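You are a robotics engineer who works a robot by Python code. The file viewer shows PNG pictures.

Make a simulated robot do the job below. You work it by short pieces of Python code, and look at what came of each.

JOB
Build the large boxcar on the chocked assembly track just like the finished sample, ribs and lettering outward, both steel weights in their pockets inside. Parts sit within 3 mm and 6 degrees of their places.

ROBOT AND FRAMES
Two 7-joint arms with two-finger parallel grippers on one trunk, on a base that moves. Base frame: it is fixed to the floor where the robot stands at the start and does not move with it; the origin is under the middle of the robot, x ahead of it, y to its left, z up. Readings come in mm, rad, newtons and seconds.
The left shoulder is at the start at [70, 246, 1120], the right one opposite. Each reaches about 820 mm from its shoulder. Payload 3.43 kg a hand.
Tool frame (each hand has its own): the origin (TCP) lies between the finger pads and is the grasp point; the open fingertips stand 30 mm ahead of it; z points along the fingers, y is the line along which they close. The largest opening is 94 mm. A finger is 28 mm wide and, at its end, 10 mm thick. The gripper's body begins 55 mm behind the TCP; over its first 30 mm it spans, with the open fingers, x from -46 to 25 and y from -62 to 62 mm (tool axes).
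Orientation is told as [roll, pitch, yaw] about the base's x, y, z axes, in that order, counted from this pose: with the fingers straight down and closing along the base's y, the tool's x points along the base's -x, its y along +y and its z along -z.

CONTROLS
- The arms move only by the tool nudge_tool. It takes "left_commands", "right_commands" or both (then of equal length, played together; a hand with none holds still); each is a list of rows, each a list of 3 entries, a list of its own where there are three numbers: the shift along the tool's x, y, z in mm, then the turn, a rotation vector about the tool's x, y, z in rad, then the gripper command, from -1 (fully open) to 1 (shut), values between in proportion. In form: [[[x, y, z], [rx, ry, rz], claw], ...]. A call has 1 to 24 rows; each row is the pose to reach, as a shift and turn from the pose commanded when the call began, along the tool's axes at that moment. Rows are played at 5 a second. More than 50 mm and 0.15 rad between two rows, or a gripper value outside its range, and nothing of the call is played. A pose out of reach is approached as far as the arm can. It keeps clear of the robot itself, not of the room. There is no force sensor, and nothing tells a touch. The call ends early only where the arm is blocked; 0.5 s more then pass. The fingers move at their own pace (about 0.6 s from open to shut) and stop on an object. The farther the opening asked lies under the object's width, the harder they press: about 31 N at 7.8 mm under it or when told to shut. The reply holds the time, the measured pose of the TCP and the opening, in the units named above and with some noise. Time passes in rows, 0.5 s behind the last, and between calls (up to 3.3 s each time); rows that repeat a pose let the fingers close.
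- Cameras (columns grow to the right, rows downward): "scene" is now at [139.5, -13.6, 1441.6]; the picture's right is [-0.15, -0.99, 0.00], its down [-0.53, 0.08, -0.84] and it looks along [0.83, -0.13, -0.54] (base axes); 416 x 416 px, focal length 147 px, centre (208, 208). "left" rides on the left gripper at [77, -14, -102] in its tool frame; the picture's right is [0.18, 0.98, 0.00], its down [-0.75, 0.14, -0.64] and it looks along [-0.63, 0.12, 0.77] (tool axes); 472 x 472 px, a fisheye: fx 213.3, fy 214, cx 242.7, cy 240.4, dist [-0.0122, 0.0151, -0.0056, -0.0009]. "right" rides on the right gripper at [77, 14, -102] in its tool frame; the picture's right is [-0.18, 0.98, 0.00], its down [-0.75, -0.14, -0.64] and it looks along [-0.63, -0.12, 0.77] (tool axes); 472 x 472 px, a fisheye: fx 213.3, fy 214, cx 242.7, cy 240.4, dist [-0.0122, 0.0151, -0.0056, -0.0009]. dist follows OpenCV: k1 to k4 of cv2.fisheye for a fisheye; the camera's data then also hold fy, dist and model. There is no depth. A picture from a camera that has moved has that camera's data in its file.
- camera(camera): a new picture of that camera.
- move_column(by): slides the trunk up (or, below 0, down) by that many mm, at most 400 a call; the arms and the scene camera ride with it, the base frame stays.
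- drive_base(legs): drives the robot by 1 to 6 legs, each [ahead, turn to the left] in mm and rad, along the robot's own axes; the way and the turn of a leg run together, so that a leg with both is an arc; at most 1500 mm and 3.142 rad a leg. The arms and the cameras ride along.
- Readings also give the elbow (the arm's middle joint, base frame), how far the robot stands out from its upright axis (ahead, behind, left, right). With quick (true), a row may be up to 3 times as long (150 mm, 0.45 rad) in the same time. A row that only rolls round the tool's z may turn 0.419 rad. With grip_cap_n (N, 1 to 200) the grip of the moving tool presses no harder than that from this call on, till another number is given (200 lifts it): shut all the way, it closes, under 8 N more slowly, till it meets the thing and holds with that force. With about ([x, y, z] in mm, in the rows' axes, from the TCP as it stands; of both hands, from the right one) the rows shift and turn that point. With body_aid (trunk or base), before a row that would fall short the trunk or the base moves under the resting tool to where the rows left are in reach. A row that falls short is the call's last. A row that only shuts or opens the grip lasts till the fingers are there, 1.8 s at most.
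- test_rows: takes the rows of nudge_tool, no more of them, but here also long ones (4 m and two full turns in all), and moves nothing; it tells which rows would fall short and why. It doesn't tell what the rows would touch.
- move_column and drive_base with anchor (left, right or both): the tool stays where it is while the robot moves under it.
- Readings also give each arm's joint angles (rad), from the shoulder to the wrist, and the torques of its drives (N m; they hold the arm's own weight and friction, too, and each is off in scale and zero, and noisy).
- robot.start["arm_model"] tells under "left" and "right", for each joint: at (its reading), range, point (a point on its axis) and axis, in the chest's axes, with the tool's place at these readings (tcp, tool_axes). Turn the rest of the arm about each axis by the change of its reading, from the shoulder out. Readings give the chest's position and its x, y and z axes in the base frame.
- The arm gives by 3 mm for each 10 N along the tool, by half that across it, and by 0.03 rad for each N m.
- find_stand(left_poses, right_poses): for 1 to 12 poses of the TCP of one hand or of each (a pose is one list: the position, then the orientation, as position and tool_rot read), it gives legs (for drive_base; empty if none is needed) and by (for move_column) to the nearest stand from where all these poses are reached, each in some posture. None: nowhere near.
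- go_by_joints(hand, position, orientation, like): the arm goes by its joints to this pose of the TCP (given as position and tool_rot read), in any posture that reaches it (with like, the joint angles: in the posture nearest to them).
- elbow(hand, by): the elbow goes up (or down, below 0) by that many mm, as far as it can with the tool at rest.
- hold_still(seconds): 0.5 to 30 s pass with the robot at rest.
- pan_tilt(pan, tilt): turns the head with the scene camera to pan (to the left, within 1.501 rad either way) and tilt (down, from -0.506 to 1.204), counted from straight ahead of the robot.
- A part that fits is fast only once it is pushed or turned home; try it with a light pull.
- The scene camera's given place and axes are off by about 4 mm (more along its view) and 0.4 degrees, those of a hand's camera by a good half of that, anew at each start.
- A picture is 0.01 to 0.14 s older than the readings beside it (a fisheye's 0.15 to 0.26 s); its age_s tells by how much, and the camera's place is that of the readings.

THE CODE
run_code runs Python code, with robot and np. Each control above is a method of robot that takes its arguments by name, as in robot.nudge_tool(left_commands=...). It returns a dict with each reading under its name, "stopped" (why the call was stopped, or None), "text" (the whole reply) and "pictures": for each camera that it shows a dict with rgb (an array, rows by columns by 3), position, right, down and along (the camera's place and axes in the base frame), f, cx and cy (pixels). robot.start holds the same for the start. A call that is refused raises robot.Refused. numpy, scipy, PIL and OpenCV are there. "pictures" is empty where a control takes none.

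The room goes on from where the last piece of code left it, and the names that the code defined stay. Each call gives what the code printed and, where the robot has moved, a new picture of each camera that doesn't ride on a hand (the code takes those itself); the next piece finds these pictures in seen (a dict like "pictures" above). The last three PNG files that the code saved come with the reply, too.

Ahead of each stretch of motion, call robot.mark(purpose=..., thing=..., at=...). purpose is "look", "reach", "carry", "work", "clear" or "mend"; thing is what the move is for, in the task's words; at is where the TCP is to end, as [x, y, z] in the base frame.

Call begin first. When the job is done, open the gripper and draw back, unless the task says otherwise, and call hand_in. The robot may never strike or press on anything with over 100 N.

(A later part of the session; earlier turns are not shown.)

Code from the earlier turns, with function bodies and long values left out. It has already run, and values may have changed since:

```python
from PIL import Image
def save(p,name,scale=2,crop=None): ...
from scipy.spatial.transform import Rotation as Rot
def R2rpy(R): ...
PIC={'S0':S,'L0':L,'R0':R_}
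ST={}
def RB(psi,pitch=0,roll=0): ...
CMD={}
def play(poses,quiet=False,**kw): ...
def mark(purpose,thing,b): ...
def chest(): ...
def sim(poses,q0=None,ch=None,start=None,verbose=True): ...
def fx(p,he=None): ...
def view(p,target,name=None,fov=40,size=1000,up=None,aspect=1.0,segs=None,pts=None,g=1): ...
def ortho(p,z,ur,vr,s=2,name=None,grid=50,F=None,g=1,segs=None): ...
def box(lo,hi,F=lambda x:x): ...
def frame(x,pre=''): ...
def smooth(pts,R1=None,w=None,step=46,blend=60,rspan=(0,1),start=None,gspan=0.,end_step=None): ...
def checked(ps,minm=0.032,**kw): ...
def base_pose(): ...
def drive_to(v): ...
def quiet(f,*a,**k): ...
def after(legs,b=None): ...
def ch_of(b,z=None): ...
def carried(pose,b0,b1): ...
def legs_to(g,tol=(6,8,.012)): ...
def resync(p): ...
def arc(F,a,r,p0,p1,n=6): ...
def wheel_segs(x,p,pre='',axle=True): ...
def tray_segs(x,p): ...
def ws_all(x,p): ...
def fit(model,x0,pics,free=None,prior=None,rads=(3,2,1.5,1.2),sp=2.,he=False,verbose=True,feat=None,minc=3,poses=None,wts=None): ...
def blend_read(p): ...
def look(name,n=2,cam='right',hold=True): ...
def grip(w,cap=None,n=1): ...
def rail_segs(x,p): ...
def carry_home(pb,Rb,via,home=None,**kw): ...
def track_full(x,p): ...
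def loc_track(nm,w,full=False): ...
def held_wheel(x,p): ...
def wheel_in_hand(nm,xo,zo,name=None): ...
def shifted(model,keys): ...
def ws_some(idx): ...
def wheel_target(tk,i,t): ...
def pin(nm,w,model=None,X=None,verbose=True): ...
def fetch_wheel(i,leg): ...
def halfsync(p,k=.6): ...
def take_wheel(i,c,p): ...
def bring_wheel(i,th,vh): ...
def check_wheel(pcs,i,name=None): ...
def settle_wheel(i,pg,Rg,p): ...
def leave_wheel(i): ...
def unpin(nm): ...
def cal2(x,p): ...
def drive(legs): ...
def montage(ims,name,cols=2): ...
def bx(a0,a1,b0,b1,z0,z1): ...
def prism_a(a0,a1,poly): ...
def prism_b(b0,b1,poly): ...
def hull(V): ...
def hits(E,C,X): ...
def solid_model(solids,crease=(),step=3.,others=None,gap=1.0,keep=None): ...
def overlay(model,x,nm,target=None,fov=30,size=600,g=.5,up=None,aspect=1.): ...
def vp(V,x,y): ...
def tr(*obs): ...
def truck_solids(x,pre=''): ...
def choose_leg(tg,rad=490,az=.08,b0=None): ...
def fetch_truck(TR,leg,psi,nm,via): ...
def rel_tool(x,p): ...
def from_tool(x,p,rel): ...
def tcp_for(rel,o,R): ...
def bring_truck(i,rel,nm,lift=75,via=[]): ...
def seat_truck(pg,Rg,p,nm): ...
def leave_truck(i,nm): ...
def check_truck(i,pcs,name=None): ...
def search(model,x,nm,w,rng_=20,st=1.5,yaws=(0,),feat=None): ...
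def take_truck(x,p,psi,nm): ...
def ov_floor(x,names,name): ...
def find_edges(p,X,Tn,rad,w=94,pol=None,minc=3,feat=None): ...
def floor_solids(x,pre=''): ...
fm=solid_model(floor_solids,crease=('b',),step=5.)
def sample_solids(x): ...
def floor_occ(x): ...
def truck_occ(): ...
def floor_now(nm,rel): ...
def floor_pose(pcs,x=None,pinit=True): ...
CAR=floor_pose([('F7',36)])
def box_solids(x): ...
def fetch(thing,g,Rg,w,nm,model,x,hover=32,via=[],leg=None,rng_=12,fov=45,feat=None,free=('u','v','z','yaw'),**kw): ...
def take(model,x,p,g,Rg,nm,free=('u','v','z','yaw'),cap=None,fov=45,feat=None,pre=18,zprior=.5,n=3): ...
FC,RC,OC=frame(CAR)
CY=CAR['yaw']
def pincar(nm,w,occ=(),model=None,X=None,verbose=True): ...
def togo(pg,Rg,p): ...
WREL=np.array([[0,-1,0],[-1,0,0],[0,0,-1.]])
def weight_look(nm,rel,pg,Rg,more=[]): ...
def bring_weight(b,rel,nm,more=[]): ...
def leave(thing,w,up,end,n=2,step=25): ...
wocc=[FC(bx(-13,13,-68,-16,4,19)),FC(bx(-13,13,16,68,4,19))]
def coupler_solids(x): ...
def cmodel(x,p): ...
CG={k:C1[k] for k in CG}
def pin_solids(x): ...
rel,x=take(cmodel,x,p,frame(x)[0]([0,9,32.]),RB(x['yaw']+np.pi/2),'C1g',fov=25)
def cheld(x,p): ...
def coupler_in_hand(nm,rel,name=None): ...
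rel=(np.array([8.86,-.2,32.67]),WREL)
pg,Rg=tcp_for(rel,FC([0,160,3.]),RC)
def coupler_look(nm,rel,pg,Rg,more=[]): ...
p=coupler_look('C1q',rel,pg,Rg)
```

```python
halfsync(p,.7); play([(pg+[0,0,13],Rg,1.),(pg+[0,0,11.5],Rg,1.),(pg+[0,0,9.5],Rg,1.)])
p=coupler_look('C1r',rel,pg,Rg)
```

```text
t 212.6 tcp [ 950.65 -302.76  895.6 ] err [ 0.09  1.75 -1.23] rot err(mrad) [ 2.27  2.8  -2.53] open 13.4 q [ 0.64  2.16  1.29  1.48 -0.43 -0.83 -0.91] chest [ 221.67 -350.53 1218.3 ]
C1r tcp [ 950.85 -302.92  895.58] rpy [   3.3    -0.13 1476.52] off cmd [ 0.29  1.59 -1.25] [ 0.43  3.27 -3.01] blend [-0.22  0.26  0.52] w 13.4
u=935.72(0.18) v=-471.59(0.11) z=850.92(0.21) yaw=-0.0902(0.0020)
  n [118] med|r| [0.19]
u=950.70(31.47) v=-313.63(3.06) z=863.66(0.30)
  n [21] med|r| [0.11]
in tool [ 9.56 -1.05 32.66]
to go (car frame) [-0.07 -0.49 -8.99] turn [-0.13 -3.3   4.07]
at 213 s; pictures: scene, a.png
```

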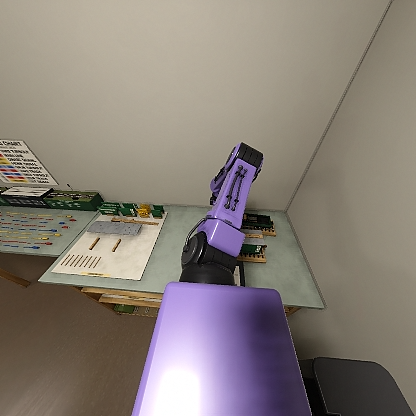

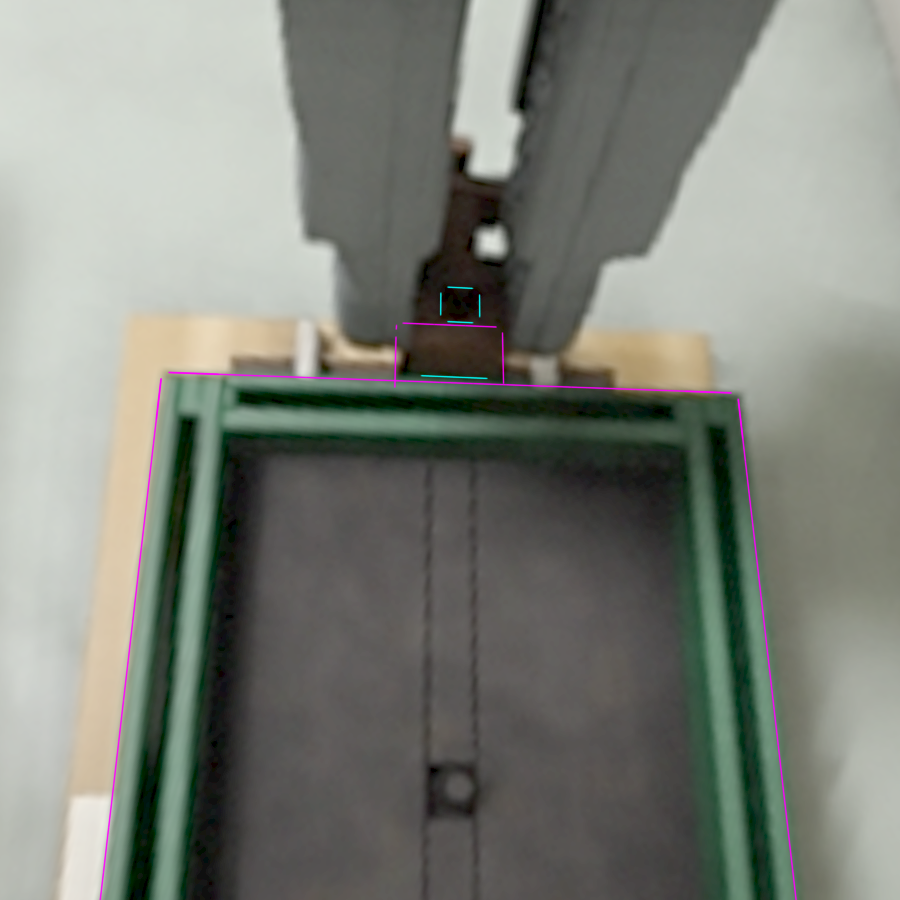

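```python
play([(pg+[0,-.2,z],Rg,1.) for z in(7,4,1.3)])
p=coupler_look('C1s',rel,pg,Rg)
```

```text
t 214.0 tcp [ 950.59 -301.86  888.6 ] err [ 0.04  2.85 -0.03] rot err(mrad) [ 2.27  2.8  -4.53] open 13.4 q [ 0.65  2.14  1.28  1.46 -0.43 -0.81 -0.92] chest [ 221.57 -350.55 1218.3 ]
C1s tcp [ 950.85 -302.21  889.03] rpy [   0.61    1.6  1474.74] off cmd [0.29 2.5  0.4 ] [-1.54  0.75 -4.79] blend [-0.27  0.45 -0.03] w 13.4
u=935.24(0.20) v=-470.97(0.11) z=851.82(0.21) yaw=-0.0916(0.0021)
  n [113] med|r| [0.29]
u=949.49(0.32) v=-312.04(0.21) z=856.22(0.30)
  n [27] med|r| [0.11]
in tool [ 8.16  0.63 32.68]
to go (car frame) [-0.31 -0.62 -1.54] turn [ 1.6  -0.61  4.47]
at 215 s; pictures: scene, a.png
```

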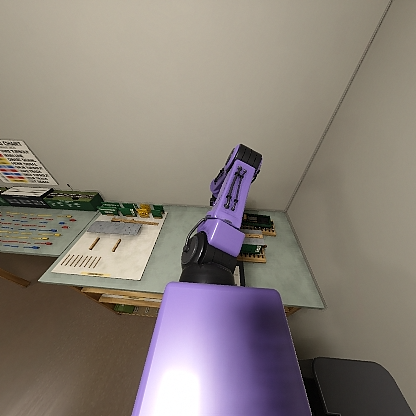

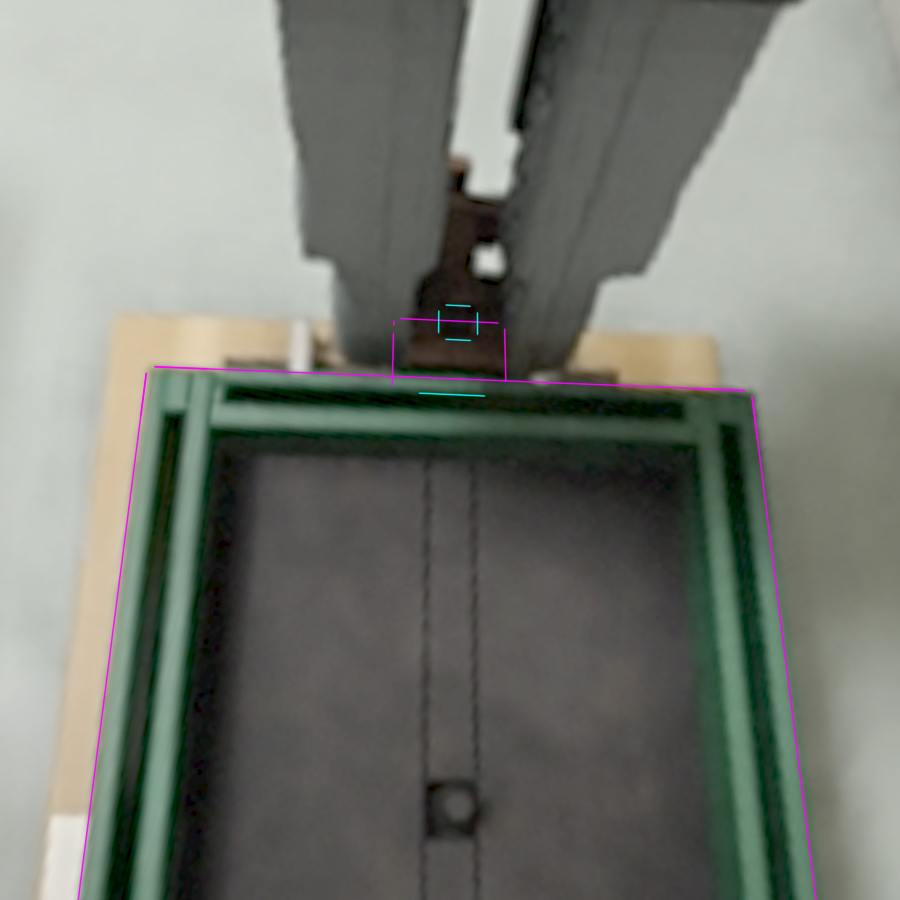

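```python
leave('coupler',28,25,np.array([6,65,62]))
p=look('C1d'); p=pincar('C1d',28,wocc)
c=FC([0,160,3.]); y=fit(cmodel,dict(CG,u=c[0],v=c[1],z=c[2],yaw=CY),[('C1d',28)],free=['u','v','z','yaw'],prior={'z':1.5},rads=(2,1.2),sp=1); print(RC.T@(frame(y)[2]-c),y['yaw']-CY)
a=overlay(cmodel,y,'C1d',fov=35,size=600,up=[0,1,0],g=.5)
b=view(p,[980,150,830],None,60,600,g=.7)
montage([a,b],'a.png')
montage([ortho(fx(n),802.5,(1000,1130),vr,3,None,20) for n,vr in(('R5',(-760,-460)),('F7',(-760,-460)),('C1d',(-400,-100)),('T1',(-150,150)))],'b.png',1)
```

```text
t 216.5 tcp [ 954.33 -238.08  950.2 ] err [-2.22  1.64 -0.43] rot err(mrad) [ 0.28  2.99 -2.53] open 28.7 q [ 0.5   2.2   1.57  1.5  -0.44 -0.98 -0.7 ] chest [ 221.43 -350.37 1218.3 ]
C1d tcp [ 955.02 -237.86  951.09] rpy [   2.41   -0.18 1476.57] off cmd [-1.54  1.86  0.46] [ 0.41  2.39 -2.96] blend [-0.78 -0.24 -0.19] w 28.7
u=935.10(0.36) v=-470.72(0.12) z=851.73(0.51) yaw=-0.0907(0.0028)
  n [88] med|r| [0.12]
u=950.24(0.19) v=-312.80(0.17) z=854.42(1.18) yaw=-0.0931(0.0101)
  n [91] med|r| [0.26]
[ 0.25  0.58 -0.25] -0.001834012256419229
at 217 s; pictures: scene, a.png, b.png
```

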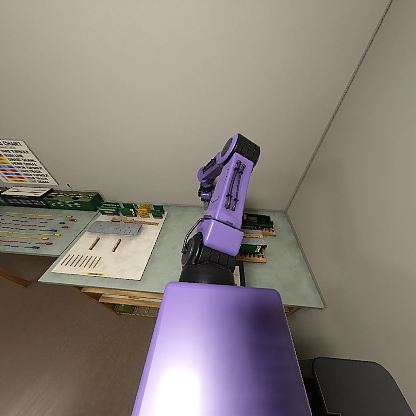

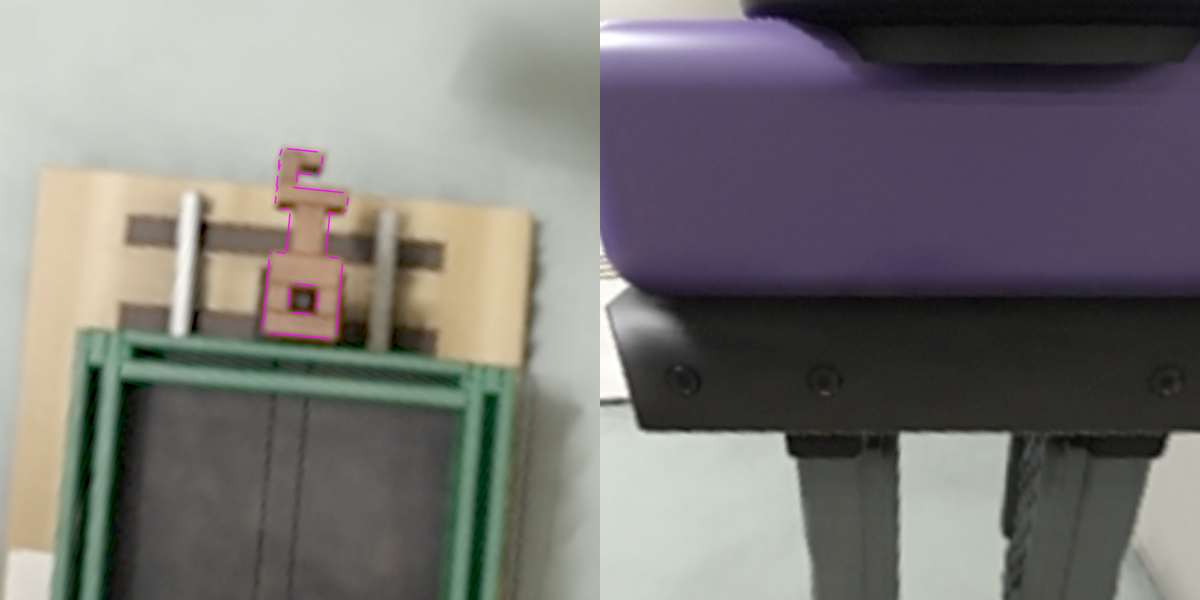

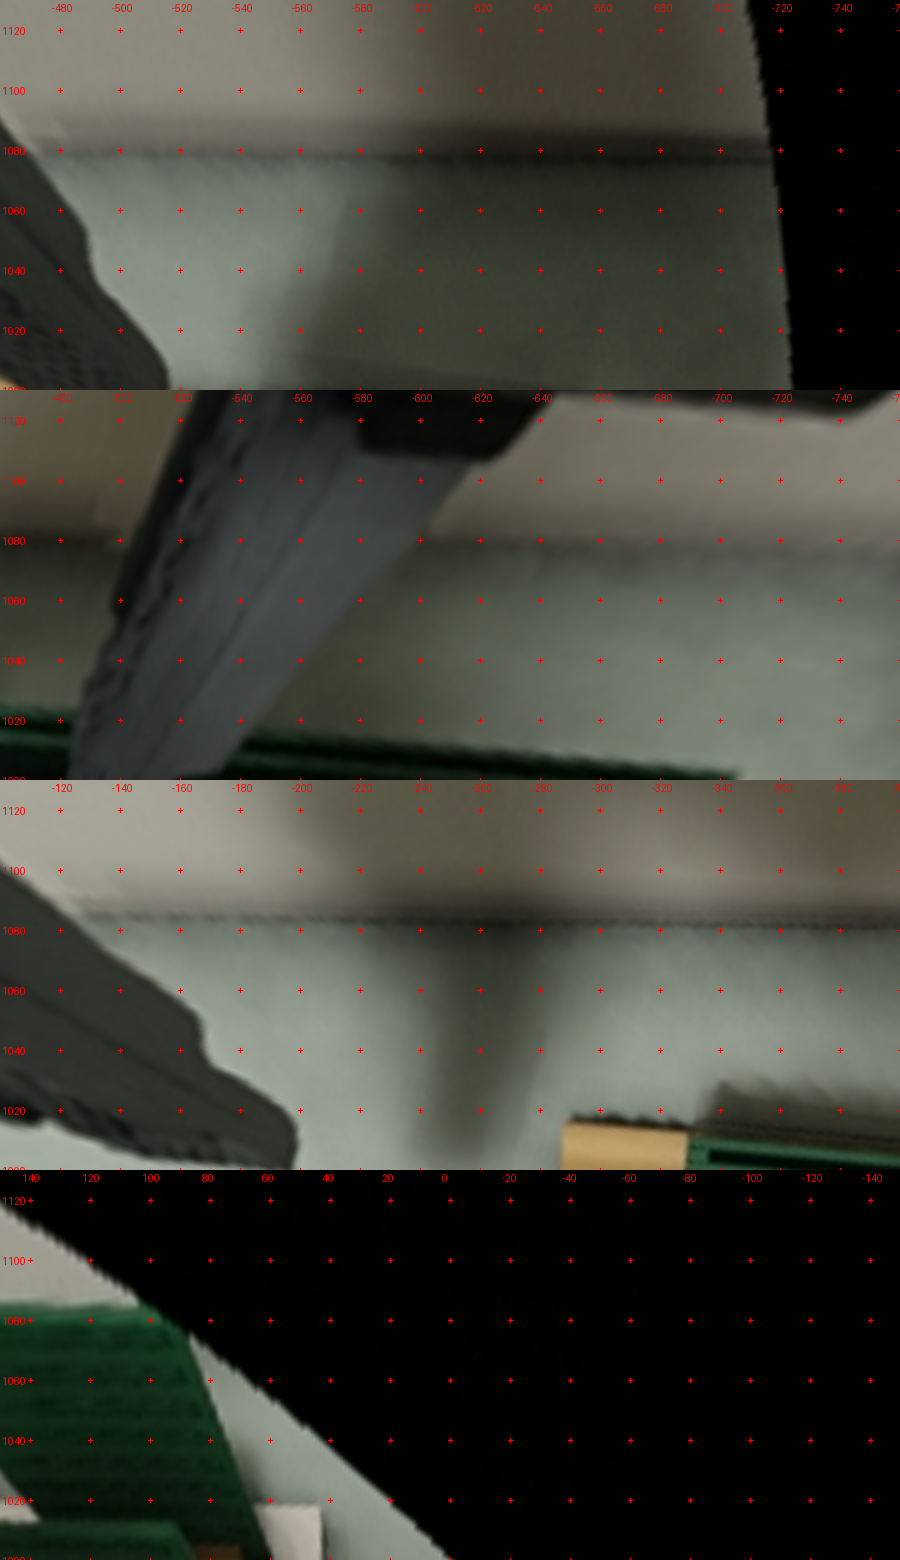

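```python
def panel_solid(x): return frame(x)[0](bx(-x['ha'],x['ha'],-x['hb'],x['hb'],0,x['h']))
PN={}
for row,u0 in(('f',953.),('b',995.)):
    for nm,v0,hb in(('end',88,30),('door',168,31),('lad',278,48),('let',420,61.5)):
        PN[nm+row]=dict(u=u0+.012*v0,v=float(v0),z=806.8,yaw=-.012,ha=1.5,hb=float(hb),h=73.)
def ov_panels(nm,target,fov,size=1200,aspect=.6):
    sg=[]
    for k,x in PN.items(): sg+=[(a,b,(255,0,255) if k[-1]=='f' else(0,255,255)) for a,b in box([-x['ha'],-x['hb'],0],[-x['ha'],x['hb'],x['h']],frame(x)[0]) if np.linalg.norm(a-b)>1]
    return view(fx(nm),target,None,fov,size,segs=sg,g=.7,aspect=aspect)
montage([ov_panels('T1',[975,200,840],70),ov_panels('R1',[975,260,840],40,aspect=.45)],'a.png',1)
montage([ov_panels('C1',[975,380,840],70),ov_panels('L1',[975,260,840],70,aspect=.4)],'b.png',1)
```

```text
at 217 s; pictures: a.png, b.png
```

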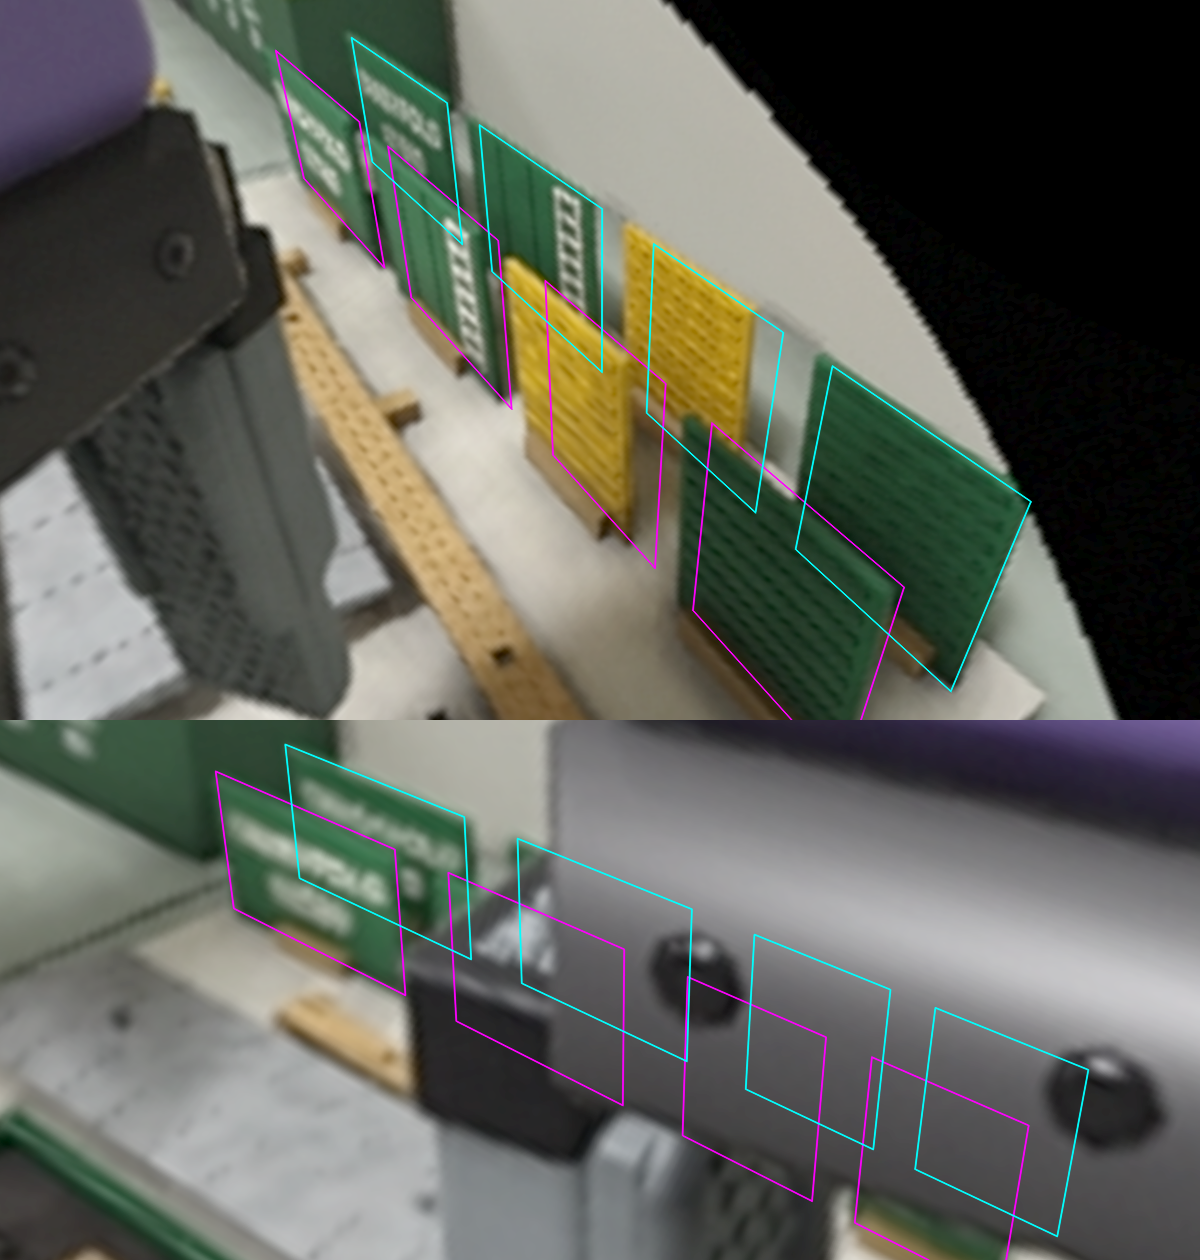

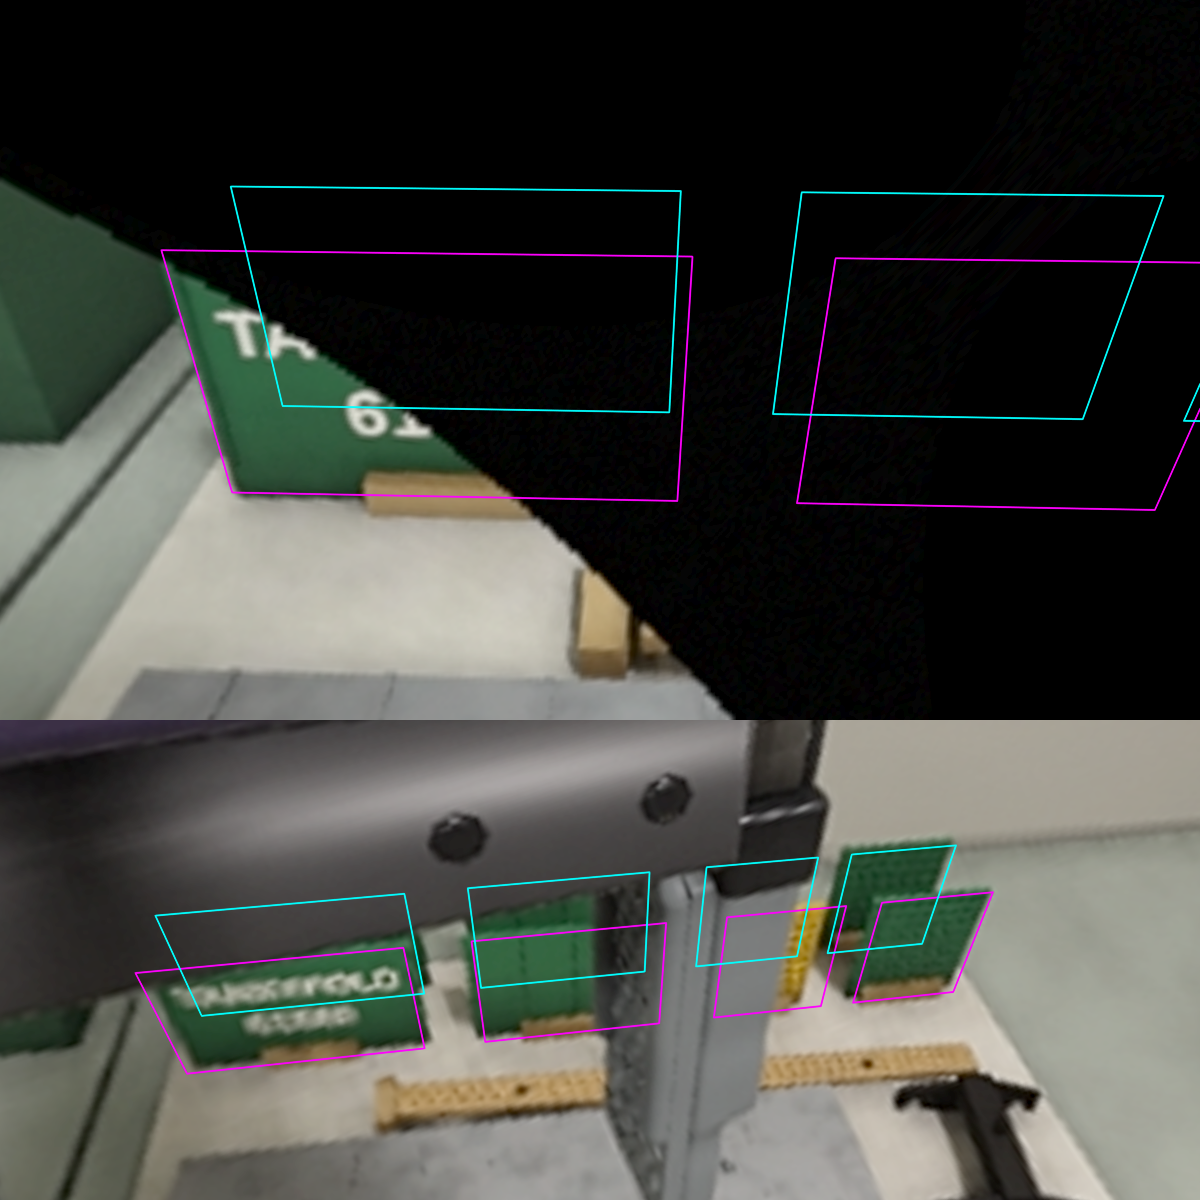

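```python
for k,x in PN.items():
    x['v']={'end':92.,'doo':183.,'lad':283.,'let':419.}[k[:3]]; x['u']-=1.5
def panels_solids(x):
    return [(panel_solid(dict(PN[k],u=x['u'+k],v=x['v'+k],hb=x['hb'+k[:3]],h=x['h'],ha=1.7)),'y' if k[:3]=='doo' else 'g') for k in PN]
pm=solid_model(panels_solids,step=4.)
x=dict(h=73.); 
for k,y in PN.items(): x['u'+k]=y['u']; x['v'+k]=y['v']; x['hb'+k[:3]]=y['hb']
x=fit(pm,x,[('T1',94),('R3',94),('R2',94),('H2',34),('C1',30),('R1',94),('K1x',0),('K1',32)],prior={k:3. for k in x},rads=(3,2,1.2),poses=(.6,.0015))
for k,y in PN.items(): y.update(u=x['u'+k],v=x['v'+k],hb=x['hb'+k[:3]],h=x['h'])
ov=ov_panels('T1',[975,200,840],70); Image.fromarray(ov['rgb']).save('a.png')
g=np.array([PN['endf']['u'],PN['endf']['v'],888.]); lg=choose_leg(g,520)
b=after([lg]); st=carried((CMD['p'],CMD['R'],-1),base_pose(),b); print(st[0],R2rpy(st[1]))
rv=np.array([0,0,-np.pi/2-.012-R2rpy(st[1])[2]])
o=sim(smooth([g+[0,0,55]],rv,start=st),start=st,ch=ch_of(b))
```

```text
h=73.45(0.23) uendf=950.14(0.50) vendf=90.56(0.43) hbend=31.74(0.17) udoorf=949.59(0.48) vdoorf=180.51(0.53) hbdoo=31.90(0.22) uladf=958.22(0.56) vladf=285.60(1.12) hblad=49.74(0.66) uletf=955.70(0.60) vletf=420.20(0.96) hblet=59.88(0.92) uendb=994.96(0.63) vendb=90.21(0.51) udoorb=992.51(0.58) vdoorb=179.10(0.55) uladb=997.01(0.63) vladb=284.07(0.92) uletb=999.42(0.76) vletb=419.82(1.05)
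  n [479, 16, 327, 89, 40, 0, 171, 184] med|r| [0.24, 1.02, 0.28, 0.12, 0.16, None, 0.23, 0.16]
[[-0.18 -0.01  0.06  0.22  0.71 -0.45]
 [ 0.07 -0.    0.04  0.09 -0.15 -0.15]
 [-0.05 -0.01 -0.27  0.06  1.13 -0.25]
 [-0.17 -0.17 -0.65 -0.32  1.3  -0.22]
 [-0.16  0.16 -0.07  0.13  0.26  0.31]
 [ 0.    0.    0.    0.    0.    0.  ]
 [ 0.38  0.11  0.98  0.35 -2.42  0.22]
 [ 0.33  0.07  0.9   0.38 -2.22  0.23]]
leg [230.0, 0.125] radius 520 az 0.09
[922.27  80.45 950.63] [0.  0.  1.6]
sim end q [-0.31  2.15  1.77  1.34  0.45 -0.93  1.93] elbow [ 691.79   58.98 1345.08] min elbow z 1345 max err 0.0 min margin 0.36
at 217 s; pictures: a.png
```

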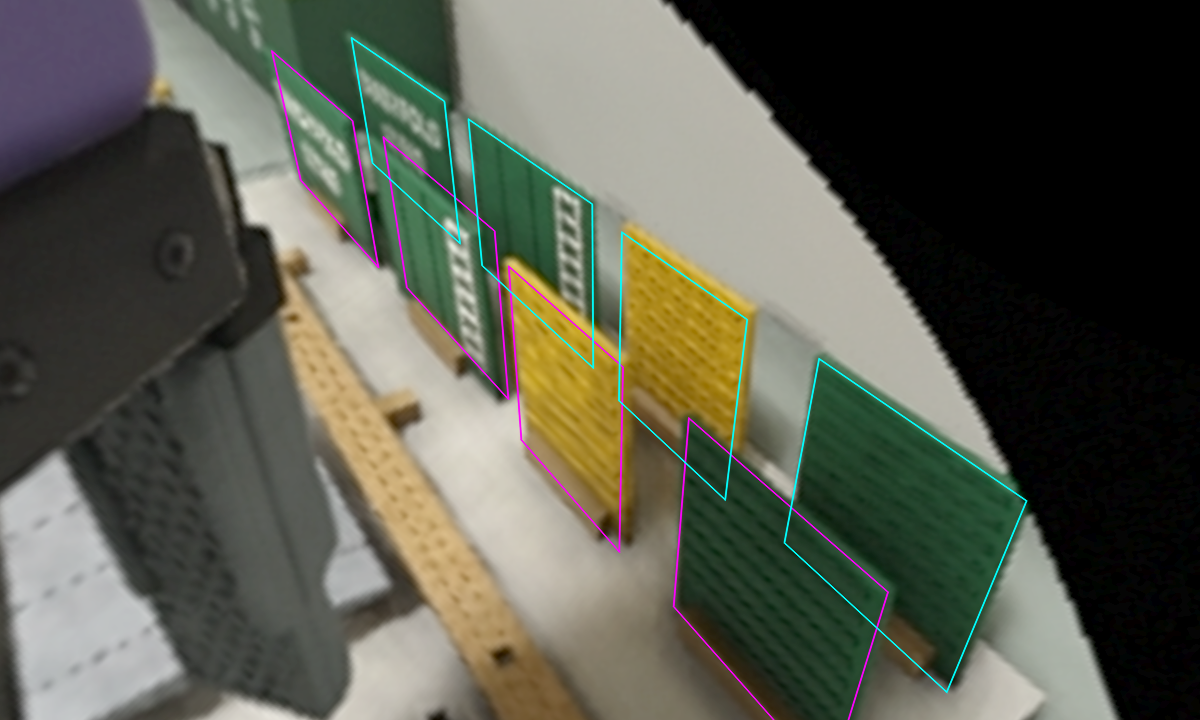

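```python
def turn_to(psi,cur=None):
    "yaw step to psi without wrapping; psi is counted continuously"
    R=CMD['R']; now=R2rpy(R)[2] if cur is None else cur; d=psi-now
    return d
def smooth2(pts,psi,Rg=None,**kw):
    "like smooth, but the yaw runs to psi the unwrapped way"
    st=kw.get('start') or (CMD['p'],CMD['R'],CMD['g']); now=R2rpy(st[1])[2]; ps=smooth(pts,np.array([0,0,psi-now]),**kw)
    Rg=RB(psi) if Rg is None else Rg; e=Rot.from_matrix(Rg@ps[-1][1].T).as_rotvec(); n=len(ps)
    return [(p,Rot.from_rotvec(e*(i+1)/n).as_matrix()@R,g_) for i,(p,R,g_) in enumerate(ps)]
mark('reach','end wall',g)
drive([lg])
checked(smooth2([g+[0,0,45]],-np.pi/2-.012,w=24))
p=look('E1'); save(PIC['E1'],'a.png',2)
view(p,[965,130,845],'b.png',60,1000,up=[0,-1,0],g=.6)
```

```text
base [205.646, -121.597, 1.699] planned [206.712, -121.092, 1.697] legs [[230.0, 0.125]] tcp [920.07  83.   950.5 ]
t 224.6 tcp [950.25  90.98 932.1 ] err [ 0.11  0.42 -0.9 ] rot err(mrad) [ 3.08  5.96 -2.19] open 23.3 q [-0.29  2.12  1.78  1.32  0.41 -0.92  1.95] chest [ 206.86 -120.98 1218.  ]
E1 tcp [950.5   91.34 932.82] rpy [   -6.95     4.63 -1585.46] off cmd [ 0.36  0.78 -0.18] [ 4.72  6.89 -2.65] blend [-0.24 -0.46 -0.12] w 23.3
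at 225 s; pictures: scene, a.png, b.png
```

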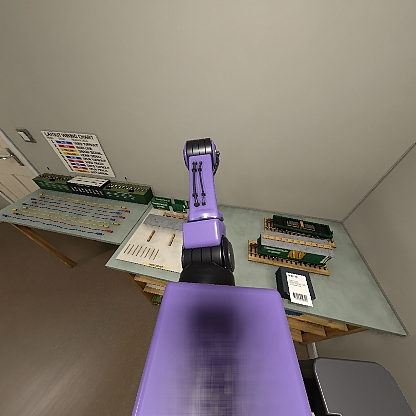

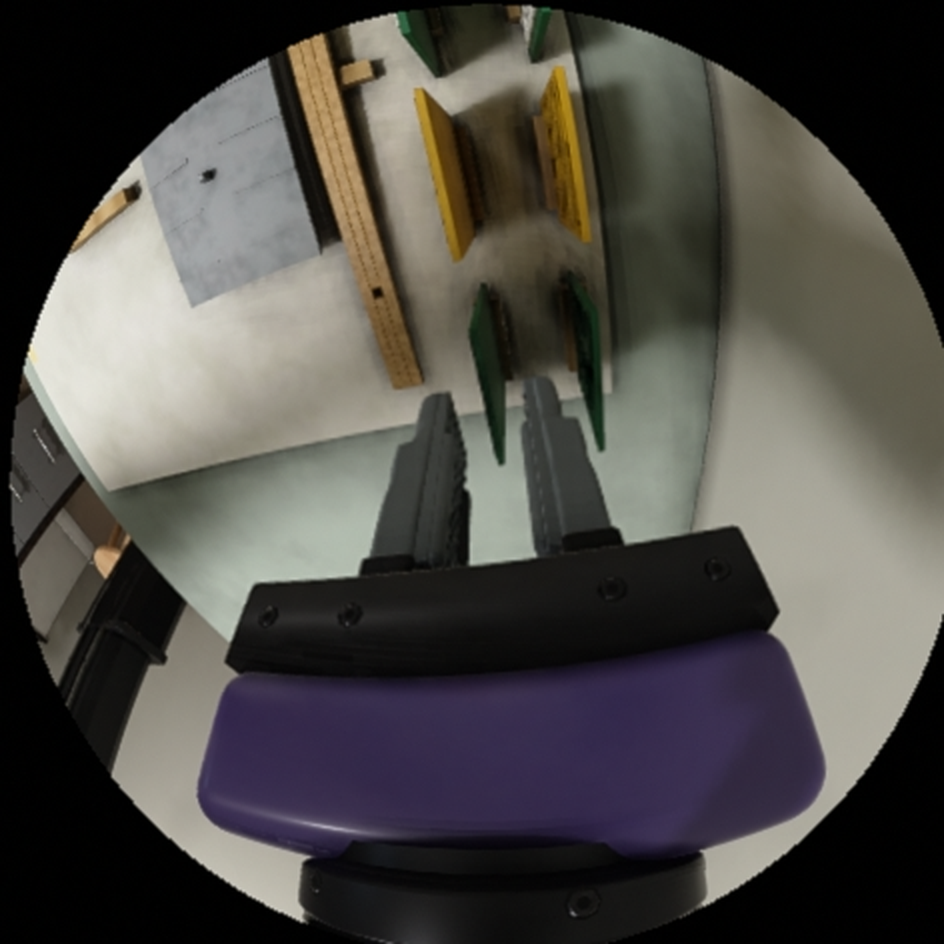

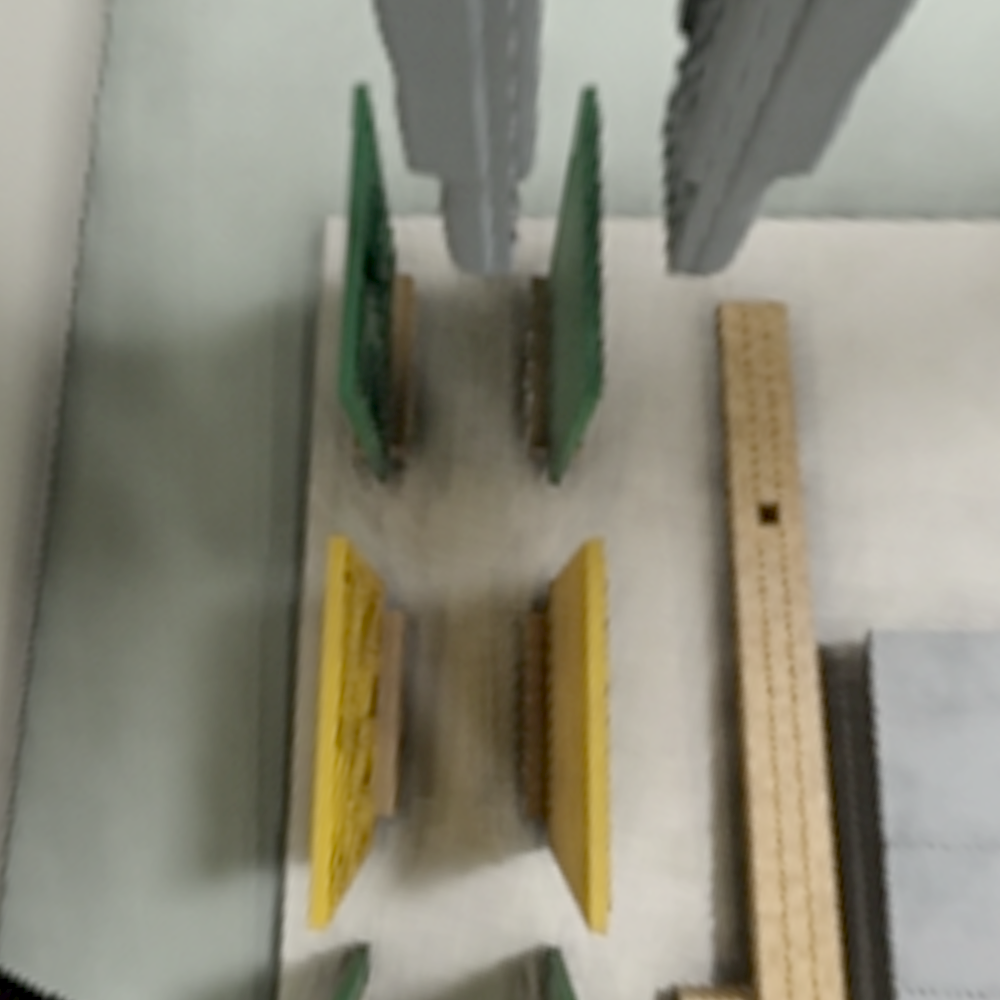

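```python
import inspect, types
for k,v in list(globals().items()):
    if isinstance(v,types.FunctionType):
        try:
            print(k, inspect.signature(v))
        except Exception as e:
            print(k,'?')
print(PN)
print(CMD)
print(ST.keys() if hasattr(ST,'keys') else ST)
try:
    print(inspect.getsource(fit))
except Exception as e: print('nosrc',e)
from PIL import Image
Image.fromarray(PIC['E1']['rgb']).resize((944,944),Image.LANCZOS).save('/tmp/e1.png')
import os; print(os.getcwd())
```

```text
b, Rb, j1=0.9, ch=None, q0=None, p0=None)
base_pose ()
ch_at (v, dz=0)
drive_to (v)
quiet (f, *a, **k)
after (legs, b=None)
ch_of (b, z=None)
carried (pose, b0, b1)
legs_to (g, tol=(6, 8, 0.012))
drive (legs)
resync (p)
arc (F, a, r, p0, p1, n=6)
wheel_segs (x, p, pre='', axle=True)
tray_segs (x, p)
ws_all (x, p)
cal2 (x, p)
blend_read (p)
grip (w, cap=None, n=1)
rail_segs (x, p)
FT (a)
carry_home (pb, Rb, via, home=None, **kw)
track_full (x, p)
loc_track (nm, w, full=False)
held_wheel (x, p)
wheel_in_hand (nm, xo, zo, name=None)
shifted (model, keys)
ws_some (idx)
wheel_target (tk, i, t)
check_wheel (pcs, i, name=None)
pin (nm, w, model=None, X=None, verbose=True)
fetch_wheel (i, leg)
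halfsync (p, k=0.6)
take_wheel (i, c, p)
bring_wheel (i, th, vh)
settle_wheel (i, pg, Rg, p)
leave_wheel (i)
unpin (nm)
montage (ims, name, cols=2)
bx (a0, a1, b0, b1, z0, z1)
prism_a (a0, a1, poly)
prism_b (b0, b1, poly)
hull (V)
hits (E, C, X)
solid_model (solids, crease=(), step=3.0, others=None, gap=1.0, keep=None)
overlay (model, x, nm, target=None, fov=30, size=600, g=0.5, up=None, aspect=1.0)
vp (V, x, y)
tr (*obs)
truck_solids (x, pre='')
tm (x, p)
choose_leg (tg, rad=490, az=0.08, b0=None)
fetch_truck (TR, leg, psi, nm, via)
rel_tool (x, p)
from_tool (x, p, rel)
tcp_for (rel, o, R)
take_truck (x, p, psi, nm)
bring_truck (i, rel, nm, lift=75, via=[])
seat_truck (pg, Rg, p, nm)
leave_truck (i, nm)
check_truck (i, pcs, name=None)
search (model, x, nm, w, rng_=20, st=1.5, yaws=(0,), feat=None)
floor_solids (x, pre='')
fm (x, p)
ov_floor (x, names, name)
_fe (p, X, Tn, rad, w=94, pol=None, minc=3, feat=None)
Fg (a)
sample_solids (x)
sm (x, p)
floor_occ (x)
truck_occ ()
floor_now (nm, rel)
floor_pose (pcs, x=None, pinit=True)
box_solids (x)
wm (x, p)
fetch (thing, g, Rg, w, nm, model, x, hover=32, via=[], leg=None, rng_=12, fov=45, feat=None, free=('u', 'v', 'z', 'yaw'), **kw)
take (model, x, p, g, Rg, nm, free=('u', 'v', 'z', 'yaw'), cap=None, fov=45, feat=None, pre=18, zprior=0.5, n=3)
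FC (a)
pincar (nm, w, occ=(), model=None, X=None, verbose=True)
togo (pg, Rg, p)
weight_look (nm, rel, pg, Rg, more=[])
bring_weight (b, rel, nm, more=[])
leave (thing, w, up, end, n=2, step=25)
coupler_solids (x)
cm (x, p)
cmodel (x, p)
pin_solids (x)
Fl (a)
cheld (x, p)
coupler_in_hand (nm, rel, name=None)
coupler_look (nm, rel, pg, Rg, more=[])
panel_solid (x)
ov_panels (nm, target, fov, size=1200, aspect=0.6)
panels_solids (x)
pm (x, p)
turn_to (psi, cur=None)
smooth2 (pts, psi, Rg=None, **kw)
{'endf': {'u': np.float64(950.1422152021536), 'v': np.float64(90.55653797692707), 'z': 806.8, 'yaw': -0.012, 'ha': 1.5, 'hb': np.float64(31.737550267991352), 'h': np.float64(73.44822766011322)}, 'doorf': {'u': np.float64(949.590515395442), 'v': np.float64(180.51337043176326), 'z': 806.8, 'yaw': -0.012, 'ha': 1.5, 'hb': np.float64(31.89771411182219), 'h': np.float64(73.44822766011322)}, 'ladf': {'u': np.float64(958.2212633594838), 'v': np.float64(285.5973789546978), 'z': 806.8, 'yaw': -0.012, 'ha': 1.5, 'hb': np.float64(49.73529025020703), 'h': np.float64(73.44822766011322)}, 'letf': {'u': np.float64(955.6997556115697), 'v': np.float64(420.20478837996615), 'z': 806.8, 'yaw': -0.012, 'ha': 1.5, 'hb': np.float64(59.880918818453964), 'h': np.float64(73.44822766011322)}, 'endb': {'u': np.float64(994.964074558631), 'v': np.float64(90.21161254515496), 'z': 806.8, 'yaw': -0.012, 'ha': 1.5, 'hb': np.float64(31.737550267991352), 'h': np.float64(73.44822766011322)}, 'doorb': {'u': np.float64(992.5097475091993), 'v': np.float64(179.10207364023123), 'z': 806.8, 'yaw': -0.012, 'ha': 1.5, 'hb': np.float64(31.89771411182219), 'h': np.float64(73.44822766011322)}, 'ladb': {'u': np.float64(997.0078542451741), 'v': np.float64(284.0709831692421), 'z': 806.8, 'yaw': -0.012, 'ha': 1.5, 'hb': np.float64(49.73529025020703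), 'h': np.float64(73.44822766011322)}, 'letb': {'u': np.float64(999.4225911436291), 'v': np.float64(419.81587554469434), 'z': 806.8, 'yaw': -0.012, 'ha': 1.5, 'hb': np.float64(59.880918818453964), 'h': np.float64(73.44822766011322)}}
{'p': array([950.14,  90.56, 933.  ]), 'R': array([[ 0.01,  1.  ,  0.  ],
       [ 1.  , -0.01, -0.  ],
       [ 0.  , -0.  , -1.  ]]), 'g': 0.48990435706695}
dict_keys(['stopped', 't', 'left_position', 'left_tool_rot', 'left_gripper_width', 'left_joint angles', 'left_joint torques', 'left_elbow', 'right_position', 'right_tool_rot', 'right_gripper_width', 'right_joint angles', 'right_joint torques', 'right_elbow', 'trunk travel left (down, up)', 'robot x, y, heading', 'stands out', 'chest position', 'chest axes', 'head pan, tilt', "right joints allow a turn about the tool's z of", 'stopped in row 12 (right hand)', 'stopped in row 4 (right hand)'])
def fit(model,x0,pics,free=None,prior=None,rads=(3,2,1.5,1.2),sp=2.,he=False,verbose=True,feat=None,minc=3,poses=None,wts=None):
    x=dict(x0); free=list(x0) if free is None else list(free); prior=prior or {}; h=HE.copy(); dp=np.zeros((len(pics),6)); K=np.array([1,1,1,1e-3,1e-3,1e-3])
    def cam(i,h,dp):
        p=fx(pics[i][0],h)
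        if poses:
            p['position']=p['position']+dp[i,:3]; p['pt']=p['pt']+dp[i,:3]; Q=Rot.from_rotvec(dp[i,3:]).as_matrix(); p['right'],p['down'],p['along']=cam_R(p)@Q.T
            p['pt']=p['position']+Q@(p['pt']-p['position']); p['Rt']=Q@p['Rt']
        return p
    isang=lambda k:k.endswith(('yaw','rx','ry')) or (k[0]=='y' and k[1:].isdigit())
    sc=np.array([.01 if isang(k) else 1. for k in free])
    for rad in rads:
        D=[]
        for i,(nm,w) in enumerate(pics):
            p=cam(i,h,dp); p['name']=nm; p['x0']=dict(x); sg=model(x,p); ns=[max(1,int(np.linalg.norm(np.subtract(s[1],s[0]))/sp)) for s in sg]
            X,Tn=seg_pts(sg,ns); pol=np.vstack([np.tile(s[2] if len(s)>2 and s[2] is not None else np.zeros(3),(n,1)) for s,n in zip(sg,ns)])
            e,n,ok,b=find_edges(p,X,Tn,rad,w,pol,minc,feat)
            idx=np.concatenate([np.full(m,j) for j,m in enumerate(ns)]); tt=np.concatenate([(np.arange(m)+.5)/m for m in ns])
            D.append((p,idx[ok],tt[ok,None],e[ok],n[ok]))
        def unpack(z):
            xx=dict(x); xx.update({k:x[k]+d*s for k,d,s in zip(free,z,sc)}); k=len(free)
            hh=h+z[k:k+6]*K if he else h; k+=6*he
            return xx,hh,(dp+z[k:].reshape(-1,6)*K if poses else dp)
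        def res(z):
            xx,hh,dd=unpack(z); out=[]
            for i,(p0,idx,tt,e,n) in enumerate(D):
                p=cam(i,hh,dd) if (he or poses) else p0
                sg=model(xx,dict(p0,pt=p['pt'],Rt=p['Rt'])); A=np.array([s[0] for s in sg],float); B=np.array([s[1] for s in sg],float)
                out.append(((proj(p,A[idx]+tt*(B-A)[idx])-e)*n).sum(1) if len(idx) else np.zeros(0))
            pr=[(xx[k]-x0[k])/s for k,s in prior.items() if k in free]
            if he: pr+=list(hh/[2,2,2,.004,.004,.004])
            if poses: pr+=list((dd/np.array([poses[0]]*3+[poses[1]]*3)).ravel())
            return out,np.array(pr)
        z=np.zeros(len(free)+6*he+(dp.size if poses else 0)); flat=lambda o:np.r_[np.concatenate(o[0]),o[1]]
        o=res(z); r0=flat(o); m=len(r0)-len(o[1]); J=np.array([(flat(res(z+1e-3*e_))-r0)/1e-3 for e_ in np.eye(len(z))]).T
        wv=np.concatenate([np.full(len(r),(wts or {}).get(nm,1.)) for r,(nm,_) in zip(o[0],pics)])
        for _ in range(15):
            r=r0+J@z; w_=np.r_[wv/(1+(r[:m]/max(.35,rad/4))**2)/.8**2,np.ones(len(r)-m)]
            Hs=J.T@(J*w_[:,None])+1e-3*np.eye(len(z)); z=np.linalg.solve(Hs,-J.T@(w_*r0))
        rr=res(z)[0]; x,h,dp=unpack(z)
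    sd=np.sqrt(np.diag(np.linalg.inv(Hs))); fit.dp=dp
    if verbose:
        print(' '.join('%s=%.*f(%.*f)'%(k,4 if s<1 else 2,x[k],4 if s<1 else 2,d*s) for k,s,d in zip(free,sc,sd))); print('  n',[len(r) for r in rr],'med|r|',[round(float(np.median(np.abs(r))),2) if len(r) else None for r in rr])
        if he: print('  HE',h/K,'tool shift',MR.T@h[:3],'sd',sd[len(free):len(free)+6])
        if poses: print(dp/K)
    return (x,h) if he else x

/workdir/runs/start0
at 225 s; pictures: e1.png
```

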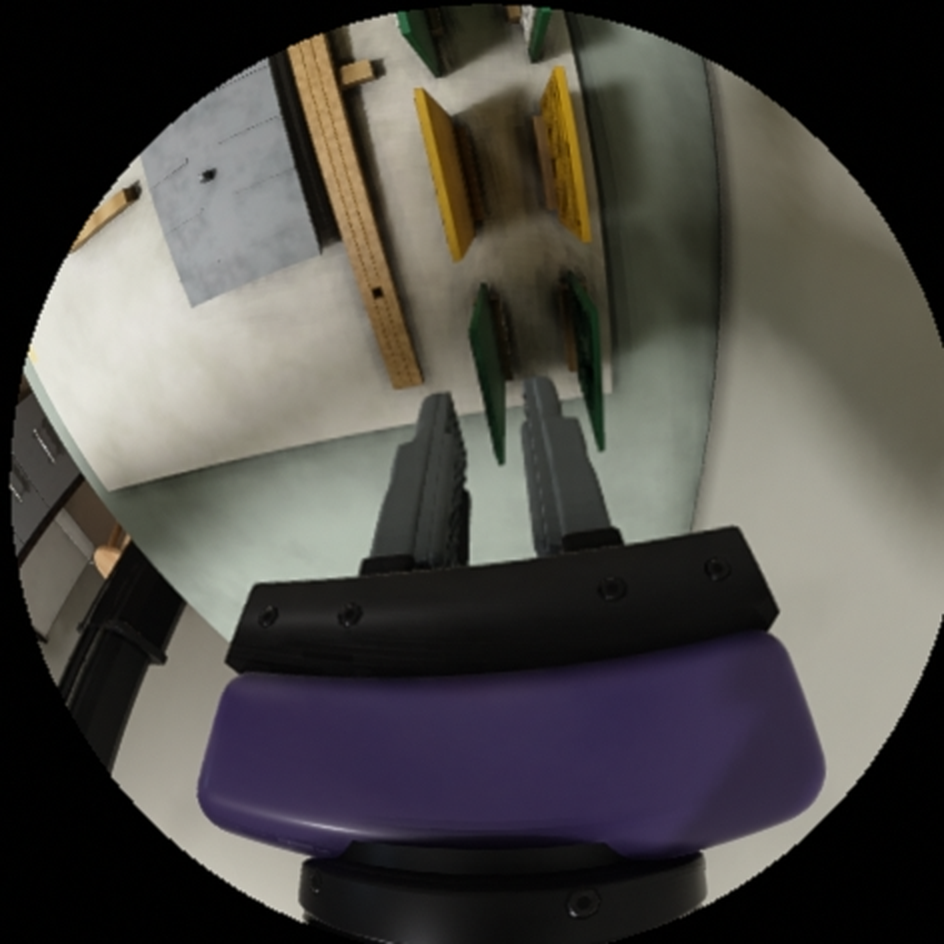

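```python
p=fx('E1'); print(p['position'],p['pt'])
x=dict(PN['endf'],rx=0.,ry=0.)
def pn1(x): return [(panel_solid(x),'g')]
pm1=solid_model(pn1)
V1=overlay(pm1,x,'E1',target=[950,95,850],fov=36,size=800,up=-p['Rt'][:,0],g=.5)
V2=view(p,[950,95,850],None,36,800,up=-p['Rt'][:,0],g=.45)
montage([V1,V2],'a.png')
V3=view(p,[975,110,840],'b.png',60,1100,up=-p['Rt'][:,0],g=.45)
```

```text
[ 964.33  168.74 1032.17] [950.5   91.34 932.82]
at 225 s; pictures: a.png, b.png
```

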